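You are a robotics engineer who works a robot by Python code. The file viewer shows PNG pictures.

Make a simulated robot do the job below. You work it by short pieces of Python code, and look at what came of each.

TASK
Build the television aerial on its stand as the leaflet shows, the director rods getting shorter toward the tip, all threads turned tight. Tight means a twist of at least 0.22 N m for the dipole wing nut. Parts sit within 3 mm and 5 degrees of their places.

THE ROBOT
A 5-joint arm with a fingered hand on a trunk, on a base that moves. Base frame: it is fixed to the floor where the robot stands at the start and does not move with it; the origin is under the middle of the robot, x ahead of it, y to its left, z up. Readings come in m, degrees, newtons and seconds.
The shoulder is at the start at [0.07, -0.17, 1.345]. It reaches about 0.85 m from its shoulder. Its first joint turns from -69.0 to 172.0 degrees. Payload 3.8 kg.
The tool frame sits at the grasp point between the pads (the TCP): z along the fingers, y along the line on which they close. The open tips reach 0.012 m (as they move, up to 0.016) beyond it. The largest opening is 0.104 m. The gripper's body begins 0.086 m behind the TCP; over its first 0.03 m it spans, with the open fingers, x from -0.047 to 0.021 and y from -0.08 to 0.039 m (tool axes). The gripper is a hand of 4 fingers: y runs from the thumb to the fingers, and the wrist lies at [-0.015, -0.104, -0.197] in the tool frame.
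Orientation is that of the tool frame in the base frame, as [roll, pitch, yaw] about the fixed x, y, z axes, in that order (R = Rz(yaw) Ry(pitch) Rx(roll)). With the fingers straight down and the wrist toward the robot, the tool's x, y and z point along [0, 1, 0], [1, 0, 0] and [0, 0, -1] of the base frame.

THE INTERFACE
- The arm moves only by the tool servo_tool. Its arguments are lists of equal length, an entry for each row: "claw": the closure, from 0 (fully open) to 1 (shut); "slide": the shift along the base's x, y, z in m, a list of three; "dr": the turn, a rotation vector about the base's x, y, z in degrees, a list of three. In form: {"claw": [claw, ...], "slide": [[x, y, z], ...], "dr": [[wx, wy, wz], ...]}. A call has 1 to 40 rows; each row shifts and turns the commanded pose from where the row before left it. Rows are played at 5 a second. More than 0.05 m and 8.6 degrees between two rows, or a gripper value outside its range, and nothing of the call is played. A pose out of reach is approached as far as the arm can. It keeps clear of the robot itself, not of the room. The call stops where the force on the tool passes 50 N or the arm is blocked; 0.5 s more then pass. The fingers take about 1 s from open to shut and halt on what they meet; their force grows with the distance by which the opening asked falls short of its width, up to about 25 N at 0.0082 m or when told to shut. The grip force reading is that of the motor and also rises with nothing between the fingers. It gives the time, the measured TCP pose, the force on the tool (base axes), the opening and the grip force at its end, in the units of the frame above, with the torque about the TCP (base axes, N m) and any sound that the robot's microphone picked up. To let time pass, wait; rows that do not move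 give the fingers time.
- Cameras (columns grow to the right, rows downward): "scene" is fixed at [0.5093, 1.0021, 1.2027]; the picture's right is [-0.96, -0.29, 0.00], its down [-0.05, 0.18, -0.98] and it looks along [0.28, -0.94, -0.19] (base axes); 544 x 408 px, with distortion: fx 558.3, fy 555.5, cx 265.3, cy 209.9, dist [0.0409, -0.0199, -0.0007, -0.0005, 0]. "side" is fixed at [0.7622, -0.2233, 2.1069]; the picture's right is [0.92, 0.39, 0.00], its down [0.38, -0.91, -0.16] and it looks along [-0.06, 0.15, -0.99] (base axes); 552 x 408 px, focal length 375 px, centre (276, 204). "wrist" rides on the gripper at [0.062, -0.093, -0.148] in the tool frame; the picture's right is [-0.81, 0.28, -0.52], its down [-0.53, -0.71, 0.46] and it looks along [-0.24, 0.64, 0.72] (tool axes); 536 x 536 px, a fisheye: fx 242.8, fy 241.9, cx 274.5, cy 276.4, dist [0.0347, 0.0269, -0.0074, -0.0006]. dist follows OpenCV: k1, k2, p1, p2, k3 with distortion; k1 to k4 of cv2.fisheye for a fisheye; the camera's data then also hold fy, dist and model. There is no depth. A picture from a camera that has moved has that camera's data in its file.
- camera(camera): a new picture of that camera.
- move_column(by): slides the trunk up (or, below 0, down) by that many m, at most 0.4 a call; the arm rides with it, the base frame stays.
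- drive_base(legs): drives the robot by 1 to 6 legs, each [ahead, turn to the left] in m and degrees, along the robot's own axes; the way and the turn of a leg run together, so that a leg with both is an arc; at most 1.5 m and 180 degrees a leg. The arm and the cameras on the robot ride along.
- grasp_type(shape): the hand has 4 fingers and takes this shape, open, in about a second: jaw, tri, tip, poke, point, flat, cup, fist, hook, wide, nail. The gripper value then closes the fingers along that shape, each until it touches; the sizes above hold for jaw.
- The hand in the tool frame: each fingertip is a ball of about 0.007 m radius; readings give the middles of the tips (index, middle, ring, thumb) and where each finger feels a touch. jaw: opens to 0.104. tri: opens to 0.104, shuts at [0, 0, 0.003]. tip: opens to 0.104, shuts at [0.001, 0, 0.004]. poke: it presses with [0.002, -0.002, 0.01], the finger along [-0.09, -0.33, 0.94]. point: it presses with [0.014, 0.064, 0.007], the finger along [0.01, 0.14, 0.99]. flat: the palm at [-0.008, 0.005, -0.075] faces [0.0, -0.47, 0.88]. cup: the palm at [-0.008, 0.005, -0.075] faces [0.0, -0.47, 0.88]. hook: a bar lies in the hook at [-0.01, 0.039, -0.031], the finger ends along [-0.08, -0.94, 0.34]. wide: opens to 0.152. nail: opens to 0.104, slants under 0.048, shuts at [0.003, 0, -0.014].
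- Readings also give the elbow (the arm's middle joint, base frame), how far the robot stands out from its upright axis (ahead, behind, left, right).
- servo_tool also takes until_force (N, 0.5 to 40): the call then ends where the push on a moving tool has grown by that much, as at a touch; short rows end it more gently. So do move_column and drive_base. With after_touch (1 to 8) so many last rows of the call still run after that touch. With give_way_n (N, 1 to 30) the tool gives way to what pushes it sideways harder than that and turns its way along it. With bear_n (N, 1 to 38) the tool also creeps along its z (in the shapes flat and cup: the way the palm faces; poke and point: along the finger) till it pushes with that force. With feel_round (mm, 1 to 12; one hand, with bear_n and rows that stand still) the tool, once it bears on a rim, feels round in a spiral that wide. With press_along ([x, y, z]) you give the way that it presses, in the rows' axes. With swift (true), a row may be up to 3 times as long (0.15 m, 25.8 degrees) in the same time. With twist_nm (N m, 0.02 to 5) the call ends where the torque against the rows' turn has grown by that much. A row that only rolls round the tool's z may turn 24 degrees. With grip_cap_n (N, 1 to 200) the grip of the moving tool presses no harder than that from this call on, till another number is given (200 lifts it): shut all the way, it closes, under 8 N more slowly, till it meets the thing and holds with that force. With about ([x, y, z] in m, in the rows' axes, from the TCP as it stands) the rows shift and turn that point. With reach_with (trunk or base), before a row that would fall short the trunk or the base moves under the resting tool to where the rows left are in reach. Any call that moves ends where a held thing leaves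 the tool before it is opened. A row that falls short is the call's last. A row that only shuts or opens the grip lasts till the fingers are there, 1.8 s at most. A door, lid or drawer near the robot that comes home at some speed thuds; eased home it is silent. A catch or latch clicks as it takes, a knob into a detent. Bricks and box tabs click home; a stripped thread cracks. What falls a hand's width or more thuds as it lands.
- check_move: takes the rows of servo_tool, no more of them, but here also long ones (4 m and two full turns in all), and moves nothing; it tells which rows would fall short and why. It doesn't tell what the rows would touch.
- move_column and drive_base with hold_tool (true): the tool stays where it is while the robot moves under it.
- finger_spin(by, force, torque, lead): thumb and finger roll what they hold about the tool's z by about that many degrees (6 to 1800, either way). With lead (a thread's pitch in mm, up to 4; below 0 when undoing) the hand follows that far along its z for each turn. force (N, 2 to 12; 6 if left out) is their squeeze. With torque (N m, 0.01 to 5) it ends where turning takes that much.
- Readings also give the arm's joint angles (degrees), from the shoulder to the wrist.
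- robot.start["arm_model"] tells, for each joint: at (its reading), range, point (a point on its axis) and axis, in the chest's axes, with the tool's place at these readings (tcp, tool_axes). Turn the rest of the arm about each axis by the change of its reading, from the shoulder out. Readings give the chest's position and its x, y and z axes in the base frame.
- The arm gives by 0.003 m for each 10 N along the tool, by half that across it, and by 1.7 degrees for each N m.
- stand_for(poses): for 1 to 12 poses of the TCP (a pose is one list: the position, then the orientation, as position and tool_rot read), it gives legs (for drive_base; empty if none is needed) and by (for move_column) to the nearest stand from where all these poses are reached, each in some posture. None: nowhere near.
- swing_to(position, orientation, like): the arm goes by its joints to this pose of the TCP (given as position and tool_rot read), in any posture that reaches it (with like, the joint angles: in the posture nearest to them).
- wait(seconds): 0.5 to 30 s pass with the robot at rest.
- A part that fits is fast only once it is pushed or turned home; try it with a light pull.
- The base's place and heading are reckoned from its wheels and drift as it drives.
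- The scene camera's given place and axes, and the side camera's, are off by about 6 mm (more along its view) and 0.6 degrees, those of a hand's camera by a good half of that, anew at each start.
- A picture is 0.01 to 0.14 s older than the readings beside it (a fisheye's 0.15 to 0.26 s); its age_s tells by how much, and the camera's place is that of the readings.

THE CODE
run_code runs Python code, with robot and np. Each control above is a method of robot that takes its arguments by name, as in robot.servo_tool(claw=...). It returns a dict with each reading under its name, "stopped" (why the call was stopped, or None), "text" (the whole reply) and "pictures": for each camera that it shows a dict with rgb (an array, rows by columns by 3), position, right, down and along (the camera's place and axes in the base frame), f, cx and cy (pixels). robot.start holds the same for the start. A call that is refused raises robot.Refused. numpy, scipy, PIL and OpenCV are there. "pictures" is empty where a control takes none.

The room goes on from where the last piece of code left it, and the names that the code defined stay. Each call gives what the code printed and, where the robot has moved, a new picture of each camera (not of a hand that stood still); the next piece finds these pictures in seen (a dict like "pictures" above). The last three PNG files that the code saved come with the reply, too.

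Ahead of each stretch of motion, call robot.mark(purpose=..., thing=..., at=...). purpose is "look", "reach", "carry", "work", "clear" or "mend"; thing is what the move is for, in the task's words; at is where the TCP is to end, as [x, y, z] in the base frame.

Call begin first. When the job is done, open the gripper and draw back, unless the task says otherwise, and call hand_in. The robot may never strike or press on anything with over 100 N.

Request:
begin()

```text
The code runs in /workdir/runs/start0.
clock: 0.0
position: [0.4116, -0.2399, 1.0293]
tool_rot: [180.0, 0.0, 89.9]
contact_force: [-0.3, 0.0, -0.1]
ft_torque: [0.01, -0.02, 0.02]
finger_gap: 0.1037
gripper_force: 0.1
shape: jaw
fingertips: [[0.0053, 0.0578, 0.0029], [-0.0104, 0.059, 0.004], [-0.0278, 0.0587, 0.0005], [-0.0006, -0.0587, 0.0019]]
joint angles: [-53.0, 144.4, 0.0, 139.0, 0.0, -49.0, 144.4]
elbow: [0.3071, -0.3652, 1.4869]
trunk travel left (down, up): [-0.797, 0.143]
robot x, y, heading: [-0.0043, -0.0012, 0.1]
stands out: [0.488, 0.272, 0.309, 0.443]
chest position: [-0.0, 0.0001, 1.343]
chest axes: [[1.0, 0.0, -0.0001], [0.0, 1.0, 0.0002], [0.0001, -0.0002, 1.0]]
at 0 s; pictures: scene, wrist, side
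```

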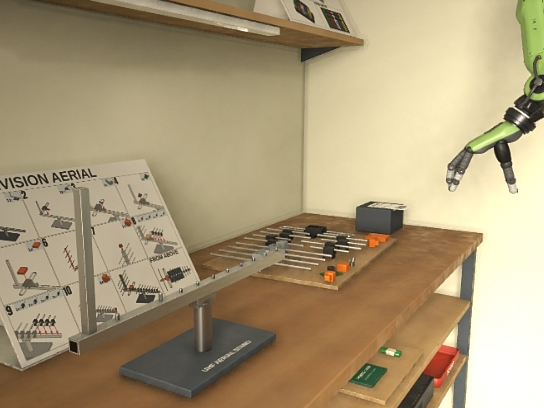

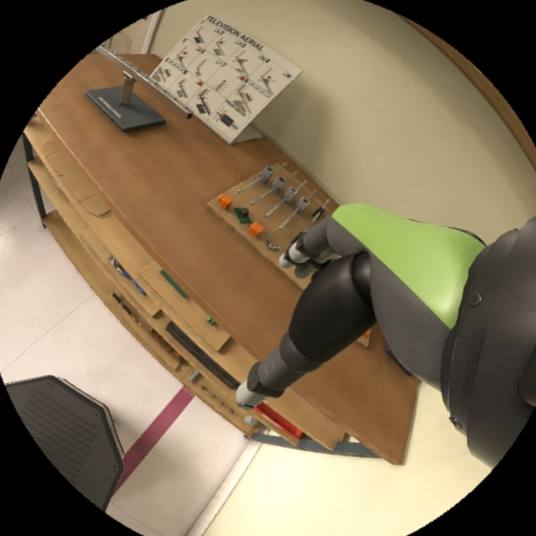

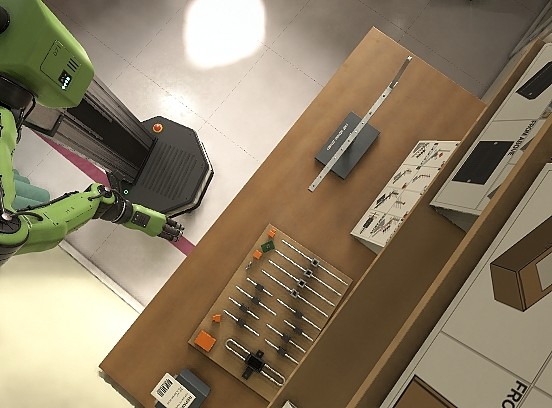

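```python
import cv2, json
from PIL import Image
print(robot.start.keys())
print(robot.start['arm_model'])
for k,v in robot.start['pictures'].items():
    print(k, {a:(b if a!='rgb' else b.shape) for a,b in v.items()})
def crop(p, box, s, name):
    im = Image.fromarray(p['rgb'] if isinstance(p,dict) else p).crop(box)
    im = im.resize((int(im.width*s), int(im.height*s)), Image.LANCZOS)
    im.save(name); return im
P=robot.start['pictures']
crop(P['scene'],(0,140,220,380),5,'a.png')
crop(P['side'],(170,210,370,408),5,'b.png')
crop(P['wrist'],(130,0,330,160),6,'c.png')
```

```text
dict_keys(['stopped', 'text', 'clock', 'position', 'tool_rot', 'contact_force', 'ft_torque', 'finger_gap', 'gripper_force', 'shape', 'fingertips', 'joint angles', 'elbow', 'trunk travel left (down, up)', 'robot x, y, heading', 'stands out', 'chest position', 'chest axes', 'pictures', 'arm_model'])
{'at': [-53.0, 144.37, 0.0, 138.96, 0.0, -48.96, 144.37], 'range': [[-66.0, 170.0], [-23.0, 147.0], [0.0, 0.0], [2.0, 144.0], [0.0, 0.0], [-115.0, 115.0], [-172.0, 172.0]], 'point': [[0.0699, -0.1001, 0.0001], [0.0699, -0.1693, 0.0001], [0.136, -0.2286, 0.0499], [0.3081, -0.3671, 0.1426], [0.3257, -0.3386, 0.0532], [0.3075, -0.2539, -0.119], [0.3406, -0.2539, -0.163]], 'axis': [[0.0, -1.0, 0.0002], [-0.6019, 0.0002, 0.7986], [0.0, 0.0, 0.0], [0.4653, 0.8128, 0.3505], [0.0, 0.0, 0.0], [0.4653, 0.8128, 0.3505], [0.6019, -0.0002, -0.7986]], 'slides': [False, False, False, False, False, False, False], 'tcp': [0.412, -0.239, -0.3163], 'tool_axes': [[0.0, 1.0, -0.0002], [1.0, 0.0, 0.0001], [0.0001, -0.0002, -1.0]]}
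scene {'position': array([0.5093, 1.0021, 1.2027]), 'right': array([-0.9581, -0.2863,  0.    ]), 'down': array([-0.0532,  0.1782, -0.9826]), 'along': array([ 0.2813, -0.9414, -0.186 ]), 'f': 558.3, 'cx': 265.3, 'cy': 209.9, 'fy': 555.5, 'dist': array([ 0.0409, -0.0199, -0.0007, -0.0005,  0.    ]), 'model': 'radial', 'age_s': 0.081, 'rgb': (408, 544, 3)}
wrist {'position': array([ 0.318 , -0.1751,  1.1761]), 'right': array([ 0.2753, -0.8104,  0.5173]), 'down': array([-0.7129, -0.533 , -0.4557]), 'along': array([ 0.6449, -0.2433, -0.7244]), 'f': 242.8, 'cx': 274.5, 'cy': 276.4, 'fy': 241.9, 'dist': array([ 0.0347,  0.0269, -0.0074, -0.0006]), 'model': 'fisheye', 'age_s': 0.244, 'rgb': (536, 536, 3)}
side {'position': array([ 0.7622, -0.2233,  2.1069]), 'right': array([0.9211, 0.3894, 0.    ]), 'down': array([ 0.3843, -0.9091, -0.1611]), 'along': array([-0.0627,  0.1484, -0.9869]), 'f': 374.8, 'cx': 276.0, 'cy': 204.0, 'age_s': 0.098, 'rgb': (408, 552, 3)}
at 0 s; pictures: a.png, b.png, c.png
```

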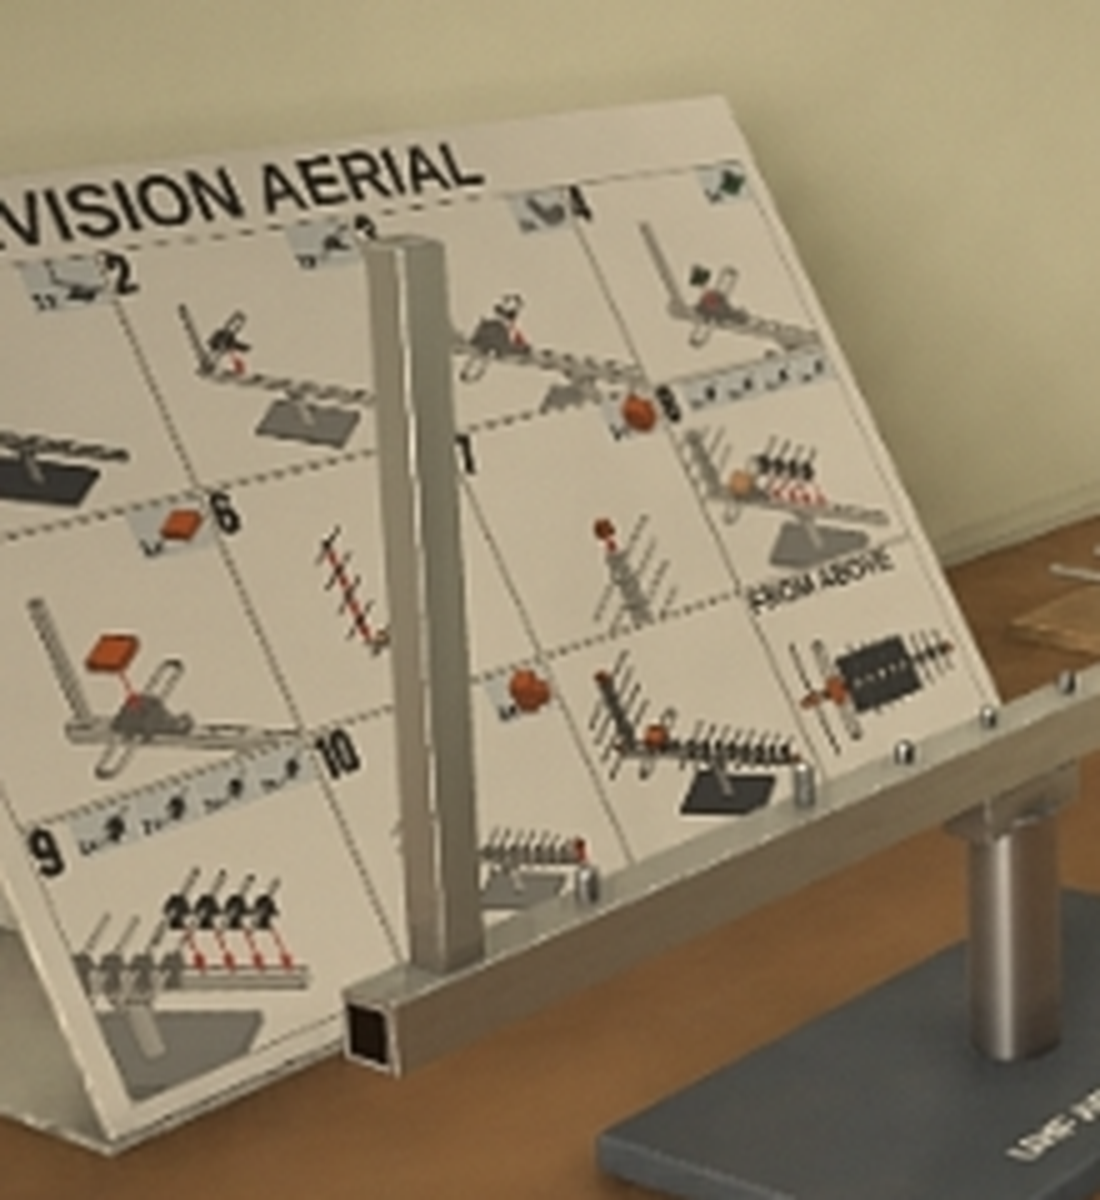

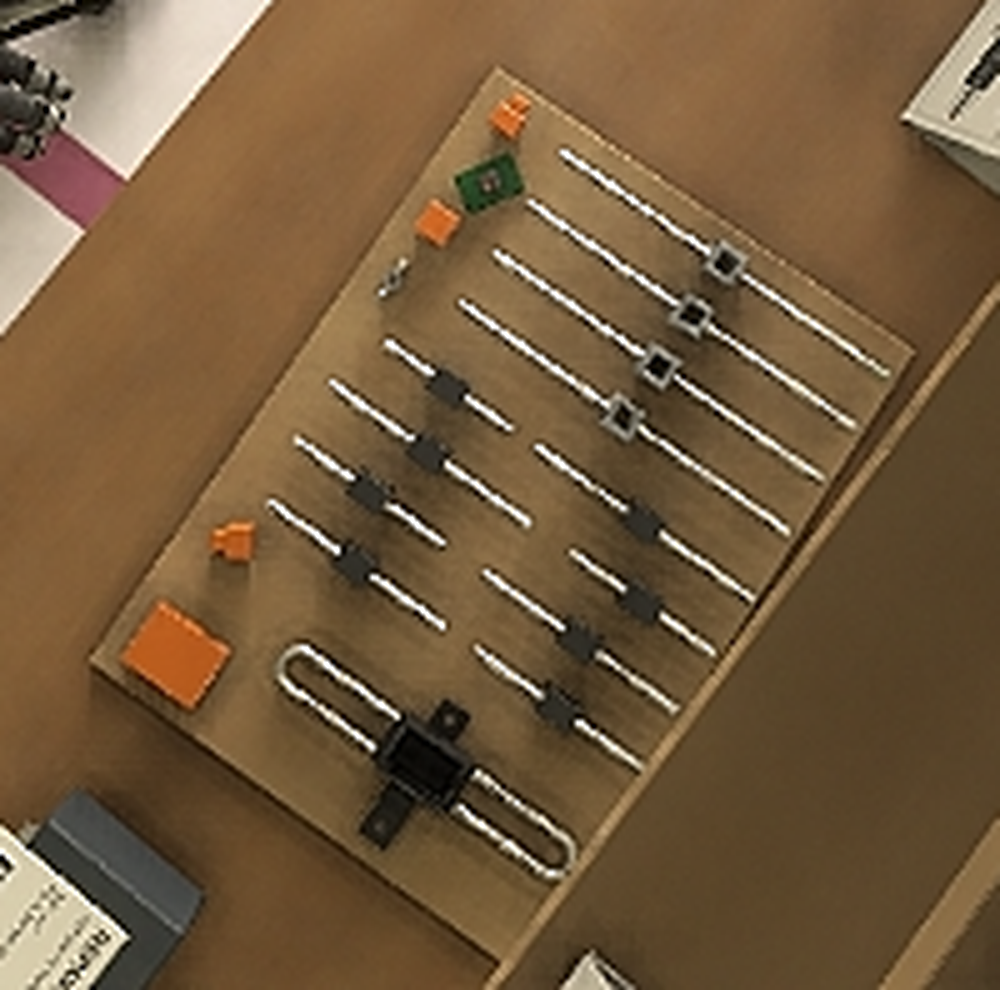

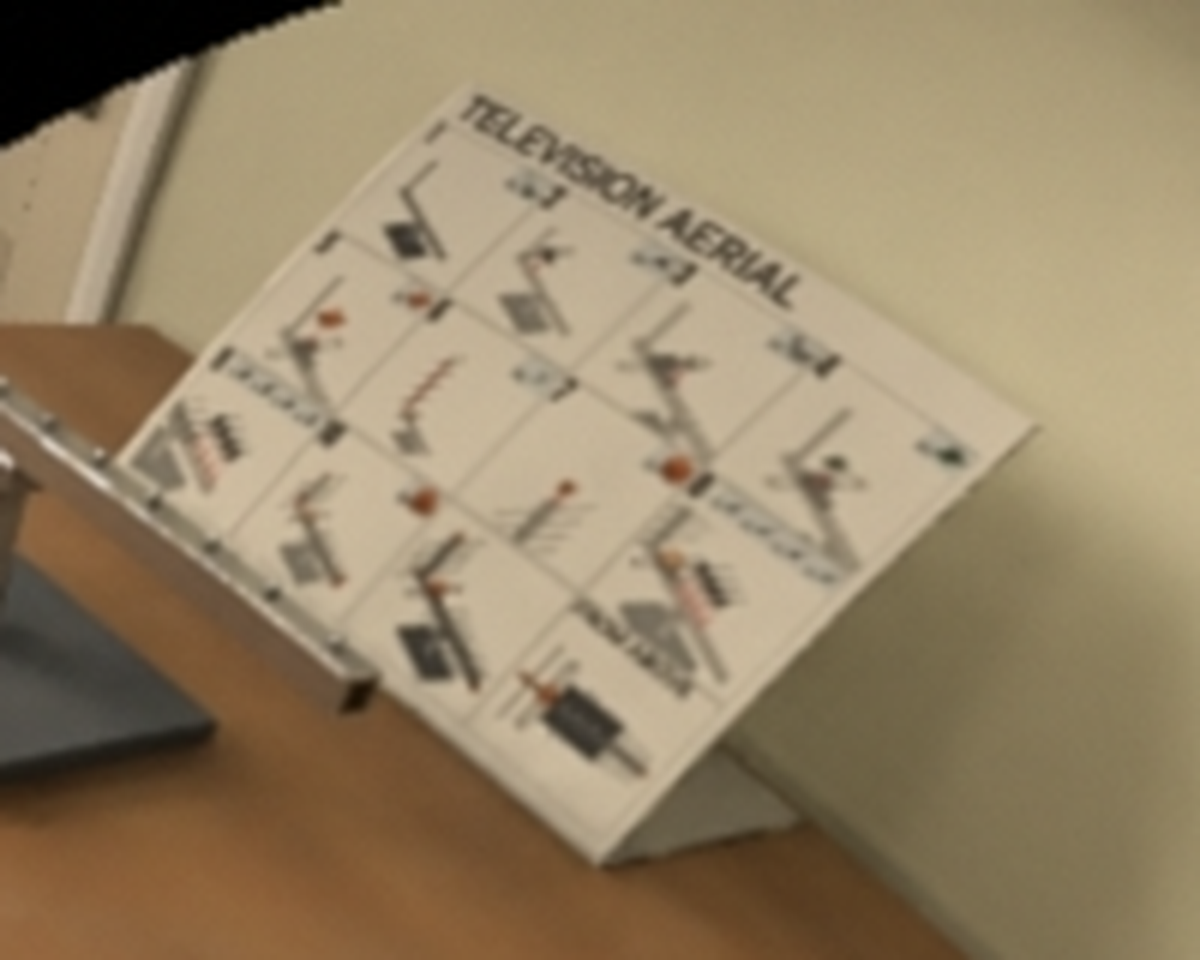

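```python
from scipy.spatial.transform import Rotation as Rot
from scipy.optimize import least_squares
np.set_printoptions(precision=4, suppress=True)
def camR(c): 
    M=np.array([c['right'],c['down'],c['along']],float)
    U,_,Vt=np.linalg.svd(M); return U@Vt
def proj(c,X):
    X=np.atleast_2d(np.array(X,float)); Xc=(X-c['position'])@camR(c).T
    fx=c['f']; fy=c.get('fy',fx); m=c.get('model')
    if m=='fisheye':
        r=np.hypot(Xc[:,0],Xc[:,1]); th=np.arctan2(r,Xc[:,2]); k=c['dist']
        td=th*(1+k[0]*th**2+k[1]*th**4+k[2]*th**6+k[3]*th**8)
        x=td*Xc[:,0]/np.maximum(r,1e-12); y=td*Xc[:,1]/np.maximum(r,1e-12)
    else:
        x=Xc[:,0]/Xc[:,2]; y=Xc[:,1]/Xc[:,2]
        if m=='radial':
            k1,k2,p1,p2,k3=c['dist']; r2=x*x+y*y; g=1+k1*r2+k2*r2**2+k3*r2**3
            x,y=x*g+2*p1*x*y+p2*(r2+2*x*x), y*g+p1*(r2+2*y*y)+2*p2*x*y
    return np.stack([fx*x+c['cx'],fy*y+c['cy']],1)
def ray(c,uv):
    fx=c['f']; fy=c.get('fy',fx); m=c.get('model')
    x=(uv[0]-c['cx'])/fx; y=(uv[1]-c['cy'])/fy
    if m=='fisheye':
        td=np.hypot(x,y); th=td; k=c['dist']
        for i in range(30): th=td/(1+k[0]*th**2+k[1]*th**4+k[2]*th**6+k[3]*th**8)
        d=np.array([np.sin(th)*x/max(td,1e-12),np.sin(th)*y/max(td,1e-12),np.cos(th)])
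    else:
        if m=='radial':
            K=np.eye(3); x,y=cv2.undistortPoints(np.array([[[x,y]]]),K,np.array(c['dist']))[0,0]
        d=np.array([x,y,1.]); d/=np.linalg.norm(d)
    return camR(c).T@d
def onz(c,uv,z):
    d=ray(c,uv); return c['position']+d*(z-c['position'][2])/d[2]
def tri(*obs):
    A=np.zeros((3,3)); b=np.zeros(3)
    for c,uv in obs:
        d=ray(c,uv); M=np.eye(3)-np.outer(d,d); A+=M; b+=M@c['position']
    X=np.linalg.solve(A,b)
    return X,[np.round(proj(c,X)[0]-uv,1) for c,uv in obs]
from PIL import ImageDraw
def zoom(p, box, s, name, pts=None, grid=10, gamma=1.0):
    a=p['rgb'] if isinstance(p,dict) else p
    if gamma!=1: a=(255*(a/255.)**gamma).astype(np.uint8)
    im=Image.fromarray(a).crop(box); im=im.resize((int(im.width*s),int(im.height*s)),Image.BICUBIC)
    d=ImageDraw.Draw(im)
    if grid:
        for u in range(-(-box[0]//grid)*grid,box[2],grid):
            x=(u-box[0]+.5)*s; d.line([x,0,x,8],fill=(0,255,255)); d.text((x+2,8),str(u),fill=(0,255,255))
        for v in range(-(-box[1]//grid)*grid,box[3],grid):
            y=(v-box[1]+.5)*s; d.line([0,y,8,y],fill=(0,255,255)); d.text((10,y-5),str(v),fill=(0,255,255))
    if pts is not None:
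        for u,v in pts:
            x=(u-box[0]+.5)*s; y=(v-box[1]+.5)*s; d.ellipse([x-2,y-2,x+2,y+2],fill=(255,0,255))
    if name: im.save(name)
    return im
a=robot.camera(camera='scene')['pictures']['scene']
print(np.abs(a['rgb'].astype(int)-P['scene']['rgb']).mean())
zoom(P['scene'],(190,190,420,310),6,'a.png')
zoom(P['side'],(290,40,430,200),7,'b.png')
zoom(P['scene'],(50,230,300,408),5,'c.png')
```

```text
0.8114291979046521
at 0 s; pictures: a.png, b.png, c.png
```

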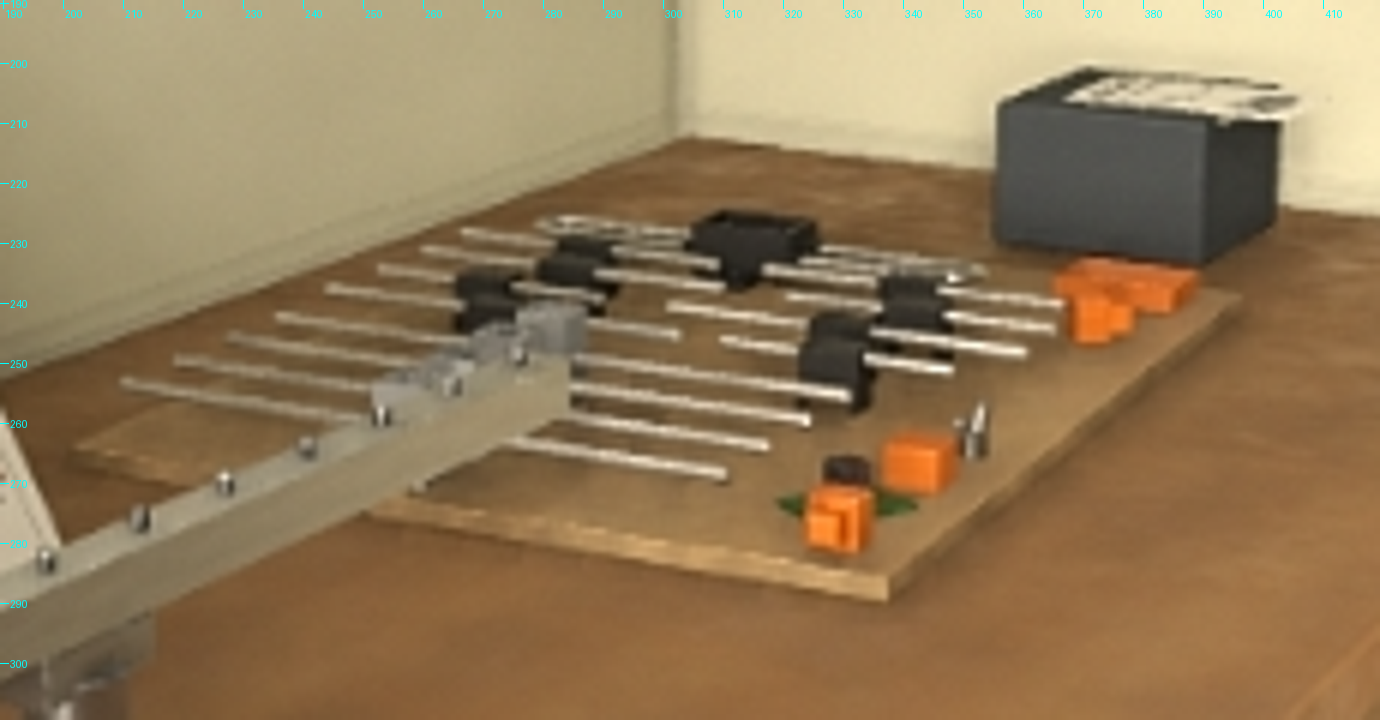

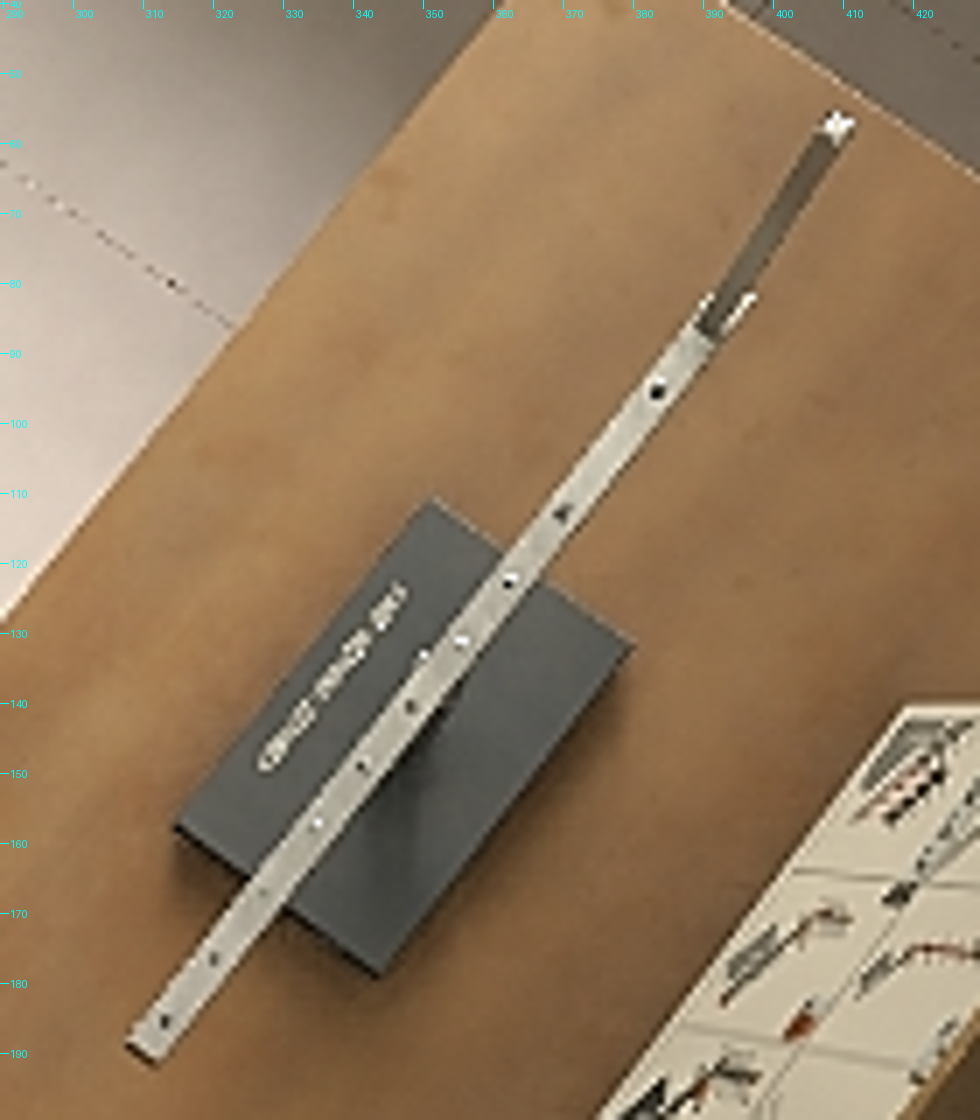

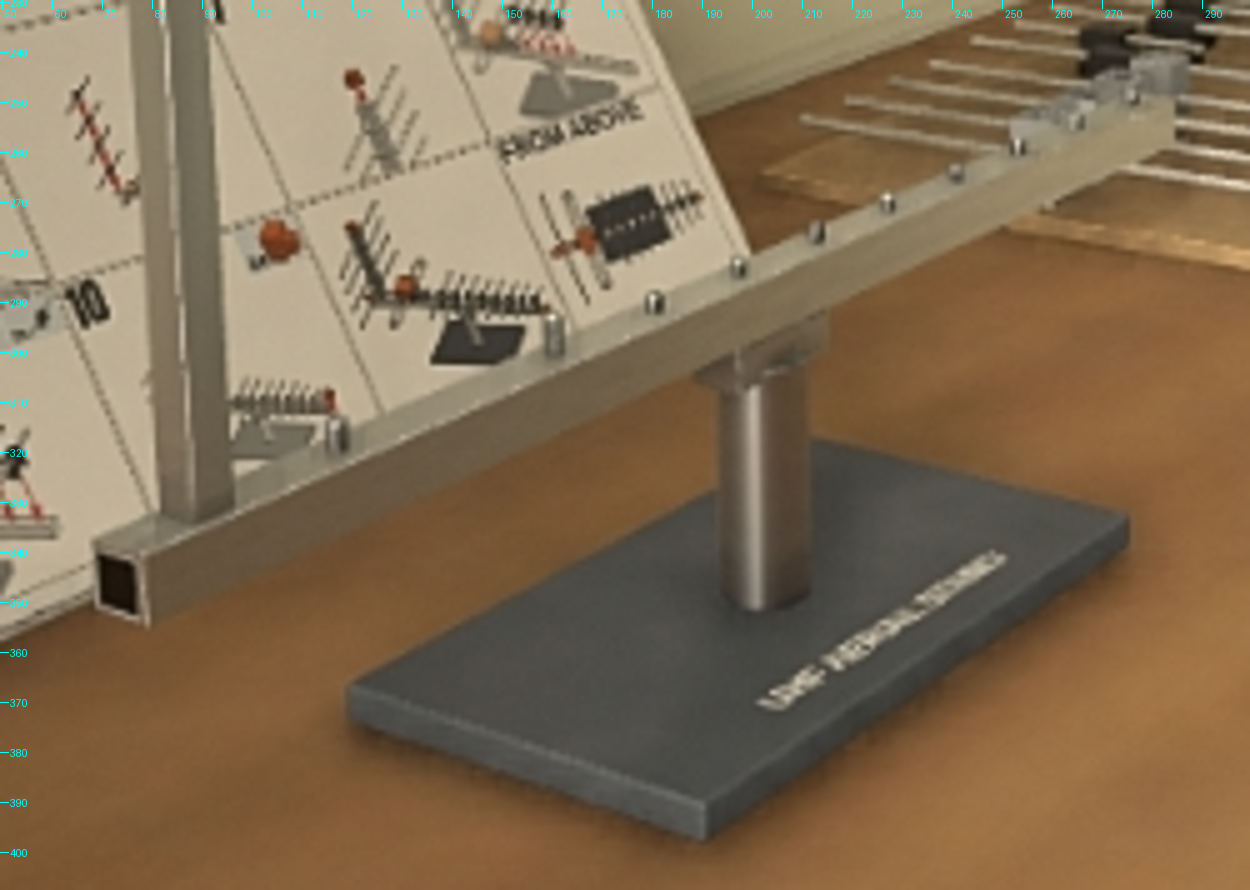

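```python
def snap(cam,n=6):
    ps=[robot.camera(camera=cam)['pictures'][cam] for i in range(n)]
    p=dict(ps[-1]); p['rgbf']=np.mean([q['rgb'].astype(float) for q in ps],0); p['rgb']=np.round(p['rgbf']).astype(np.uint8); return p
SC=snap('scene',12); SD=snap('side',12); W0=snap('wrist',12)
def sc(x,y): return (50+x/5-.5,230+y/5-.5)
def sd(x,y): return (290+x/7-.5,40+y/7-.5)
pairs={'standA':(sc(706,803),sd(432,497)),'standB':(sc(348,686),sd(636,645)),'standC':(sc(1129,515),sd(174,826)),
'stud1':(sc(337,432),sd(657,391)),'stud2':(sc(554,330),sd(563,513)),
'p1':(sc(654,300),sd(510,581)),'p2':(sc(739,266),sd(461,640)),'p3':(sc(818,232),sd(411,706)),'p4':(sc(888,202),sd(362,766)),'p5':(sc(955,172),sd(317,823)),'p6':(sc(1018,146),sd(263,892)),'p7':(sc(1076,120),sd(214,958)),'p8':(sc(1131,95),sd(165,1021)),
'posttop':((403/5-.5+0,140+240/5-.5),sd(838,125)),
'boardcorner':((190+888/6-.5,190+580/6-.5),(170+498/5-.5,210+68/5-.5)),
'boardcorner2':((190+1243/6-.5,190+293/6-.5),(170+90/5-.5,210+658/5-.5)),
'boardcorner3':((190+75/6-.5,190+445/6-.5),(170+914/5-.5,210+350/5-.5)),
'plug1':((190+838/6-.5,190+515/6-.5),(170+510/5-.5,210+117/5-.5)),
'cap':((190+918/6-.5,190+455/6-.5),(170+437/5-.5,210+222/5-.5)),
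'nut':((190+975/6-.5,190+435/6-.5),(170+393/5-.5,210+278/5-.5)),
'plug2':((190+1098/6-.5,190+315/6-.5),(170+235/5-.5,210+541/5-.5)),
'lid':((190+1125/6-.5,190+272/6-.5),(170+175/5-.5,210+655/5-.5)),
'dipole':((190+755/6-.5,190+220/6-.5),(170+425/5-.5,210+760/5-.5)),
'tablecorner':((482,234),(99,368)),
}
T={}
for k,(a,b) in pairs.items():
    T[k],e=tri((SC,np.array(a)),(SD,np.array(b))); print(k,T[k],e)
```

```text
standA [0.7963 0.385  0.8354] [array([-0.9, -0.1]), array([-0.4,  0. ])]
standB [0.9207 0.3517 0.8349] [array([-0.4, -0.1]), array([-0.2,  0. ])]
standC [0.7405 0.1726 0.8347] [array([-0.3, -0. ]), array([-0.1, -0. ])]
stud1 [0.8735 0.4244 0.9438] [array([0.2, 0.1]), array([ 0.1, -0. ])]
stud2 [0.8534 0.3486 0.9467] [array([-0.1, -0. ]), array([-0.,  0.])]
p1 [0.8426 0.3092 0.9434] [array([-0.2, -0. ]), array([-0.1,  0. ])]
p2 [0.8319 0.2736 0.9432] [array([-0.1, -0. ]), array([-0.1,  0. ])]
p3 [0.8222 0.235  0.9429] [array([-0., -0.]), array([-0., -0.])]
p4 [0.8122 0.1994 0.943 ] [array([0.2, 0. ]), array([0.1, 0. ])]
p5 [0.8023 0.1653 0.9443] [array([-0.2, -0. ]), array([-0.1, -0. ])]
p6 [0.7923 0.126  0.9433] [array([0.3, 0. ]), array([0.1, 0. ])]
p7 [0.7831 0.0885 0.9434] [array([0.2, 0. ]), array([0.1, 0. ])]
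p8 [0.7733 0.0524 0.9443] [array([0., 0.]), array([0., 0.])]
posttop [0.8848 0.4685 1.1113] [array([-0.6, -0.2]), array([-0.2,  0.1])]
boardcorner [ 0.6842 -0.1018  0.8314] [array([-0.5,  0. ]), array([-0.3, -0.1])]
boardcorner2 [ 0.5926 -0.5593  0.8338] [array([ 0.1, -0. ]), array([0.1, 0. ])]
boardcorner3 [ 1.0143 -0.1678  0.8341] [array([-0.1, -0. ]), array([-0.1, -0. ])]
plug1 [ 0.7062 -0.1303  0.8443] [array([-0.1, -0. ]), array([-0.1, -0. ])]
cap [ 0.6898 -0.2138  0.8443] [array([ 0.4, -0. ]), array([0.2, 0.1])]
nut [ 0.676  -0.2593  0.8407] [array([-0.2,  0. ]), array([-0.1, -0. ])]
plug2 [ 0.6492 -0.454   0.8442] [array([-0.2,  0. ]), array([-0.1, -0. ])]
lid [ 0.6442 -0.533   0.8463] [array([ 0.3, -0. ]), array([0.2, 0.1])]
dipole [ 0.8168 -0.5254  0.8617] [array([0.1, 0. ]), array([0.1, 0. ])]
tablecorner [ 0.3585 -0.7514  0.8184] [array([-0.7,  0.1]), array([-0.6, -0.2])]
at 0 s; pictures: none, as the robot has not moved
```

```python
AM=robot.start['arm_model']
IDX=[0,1,3,5,6]
Q0=np.array(AM['at']); PT=np.array(AM['point']); AX=np.array(AM['axis']); RNG=np.array(AM['range'])
TCP0=np.array(AM['tcp']); RT0=np.array(AM['tool_axes']).T
def rv(a,deg): return Rot.from_rotvec(np.array(a,float)/np.linalg.norm(a)*np.radians(deg)).as_matrix()
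def fk(q7,allp=False):
    R=np.eye(3); t=np.zeros(3); pts=[]; axs=[]
    for i in IDX:
        pts.append(R@PT[i]+t); axs.append(R@AX[i])
        Ri=rv(AX[i],q7[i]-Q0[i]); ti=PT[i]-Ri@PT[i]
        t=R@ti+t; R=R@Ri
    if allp: return R@TCP0+t, R@RT0, np.array(pts), np.array(axs)
    return R@TCP0+t, R@RT0
print(fk(Q0))
print(fk(np.zeros(7),True))
for s,d in [([0.05,0,0],[0,0,0]),([0.2,0,0],[0,0,0]),([0,0.2,0],[0,0,0]),([0,-0.2,0],[0,0,0]),([0,0,-0.1],[0,0,0]),([0,0,0.1],[0,0,0]),([0,0,0],[0,0,30]),([0,0,0],[0,0,-30]),([0.25,0,-0.15],[0,0,-15]),([0.4,-0.28,-0.15],[0,0,-11]),([0.4,0.5,-0.05],[0,0,-15])]:
    r=robot.check_move(claw=[0],slide=[s],dr=[d]); print(s,d,r['text']); 
print(r.keys())
```

```text
(array([ 0.412 , -0.239 , -0.3163]), array([[ 0.    ,  1.    ,  0.0001],
       [ 1.    ,  0.    , -0.0002],
       [-0.0002,  0.0001, -1.    ]]))
(array([ 0.0347, -0.1545, -0.8434]), array([[-0.0001,  0.7987, -0.6017],
       [ 1.    ,  0.    , -0.0001],
       [-0.    , -0.6017, -0.7987]]), array([[ 0.0699, -0.1001,  0.0001],
       [ 0.0699, -0.1693,  0.0001],
       [ 0.0996, -0.1693, -0.3394],
       [ 0.0699, -0.1694, -0.6229],
       [ 0.0699, -0.1694, -0.678 ]]), array([[ 0.    , -1.    ,  0.0002],
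       [-1.    ,  0.    , -0.0001],
       [-0.    , -1.    ,  0.0001],
       [-0.    , -1.    ,  0.0001],
       [ 0.0001, -0.0001, -1.    ]]))
[0.05, 0, 0] [0, 0, 0] would fall short: row 1 (row 1: joint 2 at its end (1 is at the shoulder); short by 0.031 m and 0.0 degrees; no clear posture reaches the last pose from here; with reach_with the robot looks for a place from which the rows are in reach)
fingertips at the last pose, as now bent (base frame): [[0.52, -0.233, 1.025], [0.521, -0.25, 1.024], [0.521, -0.267, 1.028], [0.403, -0.239, 1.026]]
[0.2, 0, 0] [0, 0, 0] would fall short: row 1 (row 1: joint 2 at its end (1 is at the shoulder); short by 0.181 m and 0.0 degrees; the last pose is in reach with the trunk moved by -0.55 m; with reach_with the robot looks for a place from which the rows are in reach)
fingertips at the last pose, as now bent (base frame): [[0.67, -0.233, 1.025], [0.671, -0.25, 1.024], [0.671, -0.267, 1.028], [0.553, -0.239, 1.026]]
[0, 0.2, 0] [0, 0, 0] would fall short: row 1 (row 1: joint 2 at its end (1 is at the shoulder); short by 0.195 m and 0.0 degrees; no clear posture reaches the last pose from here; with reach_with the robot looks for a place from which the rows are in reach)
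fingertips at the last pose, as now bent (base frame): [[0.47, -0.033, 1.025], [0.471, -0.05, 1.024], [0.471, -0.067, 1.028], [0.353, -0.039, 1.026]]
[0, -0.2, 0] [0, 0, 0] would fall short: row 1 (row 1: the arm can't take that pose from this posture; short by 0.191 m and 0.0 degrees; no clear posture reaches the last pose from here; with reach_with the robot looks for a place from which the rows are in reach)
fingertips at the last pose, as now bent (base frame): [[0.47, -0.433, 1.025], [0.471, -0.45, 1.024], [0.471, -0.467, 1.028], [0.353, -0.439, 1.026]]
[0, 0, -0.1] [0, 0, 0] would fall short: row 1 (row 1: joint 2 at its end (1 is at the shoulder); short by 0.097 m and 0.0 degrees; the last pose is in reach with the trunk moved by -0.1 m; with reach_with the robot looks for a place from which the rows are in reach)
fingertips at the last pose, as now bent (base frame): [[0.47, -0.233, 0.925], [0.471, -0.25, 0.924], [0.471, -0.267, 0.928], [0.353, -0.239, 0.926]]
[0, 0, 0.1] [0, 0, 0] would fall short: row 1 (row 1: the arm can't take that pose from this posture; short by 0.098 m and 0.0 degrees; the last pose is in reach with the trunk moved by 0.1 m; with reach_with the robot looks for a place from which the rows are in reach)
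fingertips at the last pose, as now bent (base frame): [[0.47, -0.233, 1.125], [0.471, -0.25, 1.124], [0.471, -0.267, 1.128], [0.353, -0.239, 1.126]]
[0, 0, 0] [0, 0, 30] would fall short: row 1 (row 1: the arm can't take that pose from this posture; short by 0.001 m and 28.0 degrees; no clear posture reaches the last pose from here; it does with the base -0.1 m ahead and 0.0 to the left and the trunk moved by -0.15; with reach_with the robot looks for a place from which the rows are in reach)
fingertips at the last pose, as now bent (base frame): [[0.459, -0.205, 1.025], [0.469, -0.219, 1.024], [0.477, -0.234, 1.028], [0.361, -0.269, 1.026]]
[0, 0, 0] [0, 0, -30] would fall short: row 1 (row 1: joint 2 at its end (1 is at the shoulder); short by 0.001 m and 28.0 degrees; no clear posture reaches the last pose from here; with reach_with the robot looks for a place from which the rows are in reach)
fingertips at the last pose, as now bent (base frame): [[0.465, -0.263, 1.025], [0.458, -0.278, 1.024], [0.449, -0.293, 1.028], [0.361, -0.21, 1.026]]
[0.25, 0, -0.15] [0, 0, -15] would fall short: row 1 (row 1: joint 2 at its end (1 is at the shoulder); short by 0.28 m and 14.0 degrees; the last pose is in reach with the trunk moved by -0.15 m; with reach_with the robot looks for a place from which the rows are in reach)
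fingertips at the last pose, as now bent (base frame): [[0.72, -0.248, 0.875], [0.716, -0.265, 0.874], [0.712, -0.282, 0.878], [0.605, -0.224, 0.876]]
[0.4, -0.28, -0.15] [0, 0, -11] would fall short: row 1 (row 1: the arm can't take that pose from this posture; short by 0.442 m and 10.0 degrees; no clear posture reaches the last pose from here; with reach_with the robot looks for a place from which the rows are in reach)
fingertips at the last pose, as now bent (base frame): [[0.87, -0.524, 0.875], [0.868, -0.541, 0.874], [0.865, -0.558, 0.878], [0.754, -0.508, 0.876]]
[0.4, 0.5, -0.05] [0, 0, -15] would fall short: row 1 (row 1: joint 2 at its end (1 is at the shoulder); short by 0.637 m and 15.0 degrees; no clear posture reaches the last pose from here; with reach_with the robot looks for a place from which the rows are in reach)
fingertips at the last pose, as now bent (base frame): [[0.87, 0.252, 0.975], [0.866, 0.235, 0.974], [0.862, 0.218, 0.978], [0.755, 0.276, 0.976]]
dict_keys(['stopped', 'text', 'would fall short', 'fingertips at the last pose, as now bent (base frame)', 'pictures'])
at 0 s; pictures: scene, wrist, side
```

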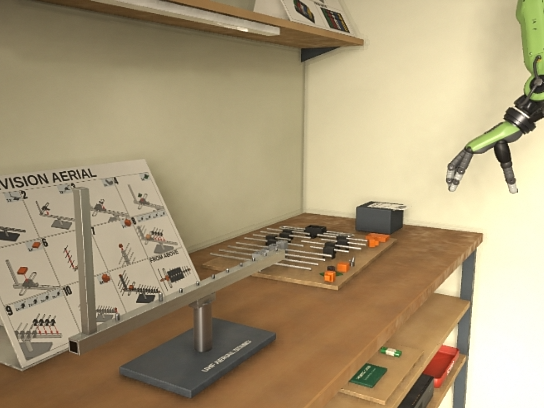

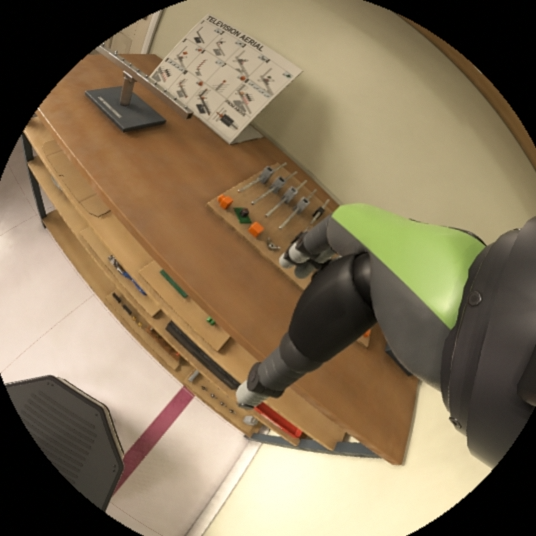

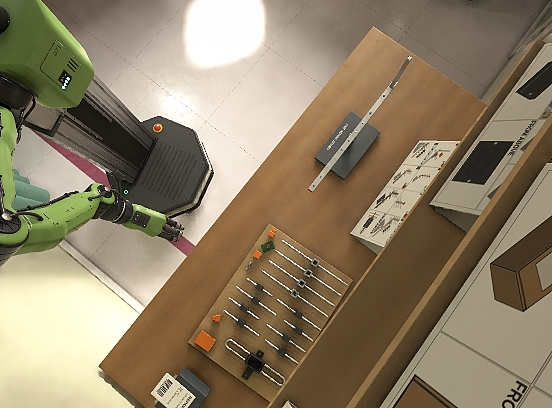

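```python
for s in [[0,0,0.002],[0,0,0.005],[0,0,0.01],[0,0,0.02],[0,0,0.03],[0,0,-0.005],[0,0,-0.01],[0,0,-0.02],[0,0.005,0],[0,-0.005,0],[0,-0.02,0],[-0.01,0,0],[-0.03,0,0]]:
    r=robot.check_move(claw=[0],slide=[s],dr=[[0,0,0]]); print(s,r['text'].split('\n')[0][:200])
# on-manifold test
q=Q0.copy(); q[1]=q[6]=120; q[3]=110; q[5]=-20
qs=[Q0+(q-Q0)*t for t in np.linspace(0,1,9)]
ps=np.array([fk(x)[0] for x in qs]); print(ps)
r=robot.check_move(claw=[0]*8,slide=np.diff(ps,axis=0).tolist(),dr=[[0,0,0]]*8); print(r['text'])
for s in [[0,0,0.005],[0,0,0.01],[0,0,0.02],[0,0,0.04],[0,0,-0.01],[0,0,-0.02],[0,0,-0.04]]:
    r=robot.check_move(claw=[0]*9,slide=np.diff(ps,axis=0).tolist()+[s],dr=[[0,0,0]]*9); print(s,r['text'].split('\n')[0][:200])
zoom(SD,(0,0,276,300),4,'a.png',grid=20,gamma=0.8)
zoom(SC,(200,0,544,240),4,'b.png',grid=20)
```

```text
[0, 0, 0.002] every row is in reach
[0, 0, 0.005] every row is in reach
[0, 0, 0.01] would fall short: row 1 (row 1: the arm can't take that pose from this posture; short by 0.008 m and 0.0 degrees; no clear posture reaches the last pose from here; it does with the tool turned by [-15
[0, 0, 0.02] would fall short: row 1 (row 1: the arm can't take that pose from this posture; short by 0.018 m and 0.0 degrees; no clear posture reaches the last pose from here; it does with the tool turned by [-15
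[0, 0, 0.03] would fall short: row 1 (row 1: the arm can't take that pose from this posture; short by 0.028 m and 0.0 degrees; no clear posture reaches the last pose from here; it does with the tool turned by [-15
[0, 0, -0.005] every row is in reach
[0, 0, -0.01] would fall short: row 1 (row 1: joint 2 at its end (1 is at the shoulder); short by 0.007 m and 0.0 degrees; no clear posture reaches the last pose from here; it does with the tool turned by [-15.0, 0
[0, 0, -0.02] would fall short: row 1 (row 1: joint 2 at its end (1 is at the shoulder); short by 0.017 m and 0.0 degrees; no clear posture reaches the last pose from here; it does with the tool turned by [11.0, 11
[0, 0.005, 0] every row is in reach
[0, -0.005, 0] every row is in reach
[0, -0.02, 0] would fall short: row 1 (row 1: the arm can't take that pose from this posture; short by 0.011 m and 0.0 degrees; no clear posture reaches the last pose from here; with reach_with the robot looks for 
[-0.01, 0, 0] every row is in reach
[-0.03, 0, 0] every row is in reach
[[ 0.412  -0.239  -0.3163]
 [ 0.4239 -0.2536 -0.3222]
 [ 0.4346 -0.2696 -0.3278]
 [ 0.4441 -0.2868 -0.3333]
 [ 0.4522 -0.3052 -0.3386]
 [ 0.4586 -0.3247 -0.3439]
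 [ 0.4632 -0.3453 -0.3492]
 [ 0.466  -0.3666 -0.3546]
 [ 0.4667 -0.3887 -0.3602]]
every row is in reach
fingertips at the last pose, as now bent (base frame): [[0.525, -0.383, 0.982], [0.526, -0.4, 0.981], [0.526, -0.417, 0.985], [0.408, -0.389, 0.983]]
[0, 0, 0.005] would fall short: row 9 (row 9: the arm can't take that pose from this posture; short by 0.004 m and 0.0 degrees; no clear posture reaches the last pose from here; it does with the tool turned by [-21
[0, 0, 0.01] would fall short: row 9 (row 9: the arm can't take that pose from this posture; short by 0.009 m and 0.0 degrees; no clear posture reaches the last pose from here; it does with the tool turned by [21.
[0, 0, 0.02] would fall short: row 9 (row 9: the arm can't take that pose from this posture; short by 0.018 m and 0.0 degrees; no clear posture reaches the last pose from here; it does with the tool turned by [15.
[0, 0, 0.04] would fall short: row 9 (row 9: the arm can't take that pose from this posture; short by 0.038 m and 0.0 degrees; no clear posture reaches the last pose from here; it does with the tool turned by [-11
[0, 0, -0.01] would fall short: row 9 (row 9: the arm can't take that pose from this posture; short by 0.01 m and 0.0 degrees; no clear posture reaches the last pose from here; with reach_with the robot looks for a
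[0, 0, -0.02] would fall short: row 9 (row 9: the arm can't take that pose from this posture; short by 0.02 m and 0.0 degrees; no clear posture reaches the last pose from here; with reach_with the robot looks for a
[0, 0, -0.04] would fall short: row 9 (row 9: the arm can't take that pose from this posture; short by 0.04 m and 0.0 degrees; no clear posture reaches the last pose from here; with reach_with the robot looks for a
at 0 s; pictures: scene, wrist, side, a.png, b.png
```

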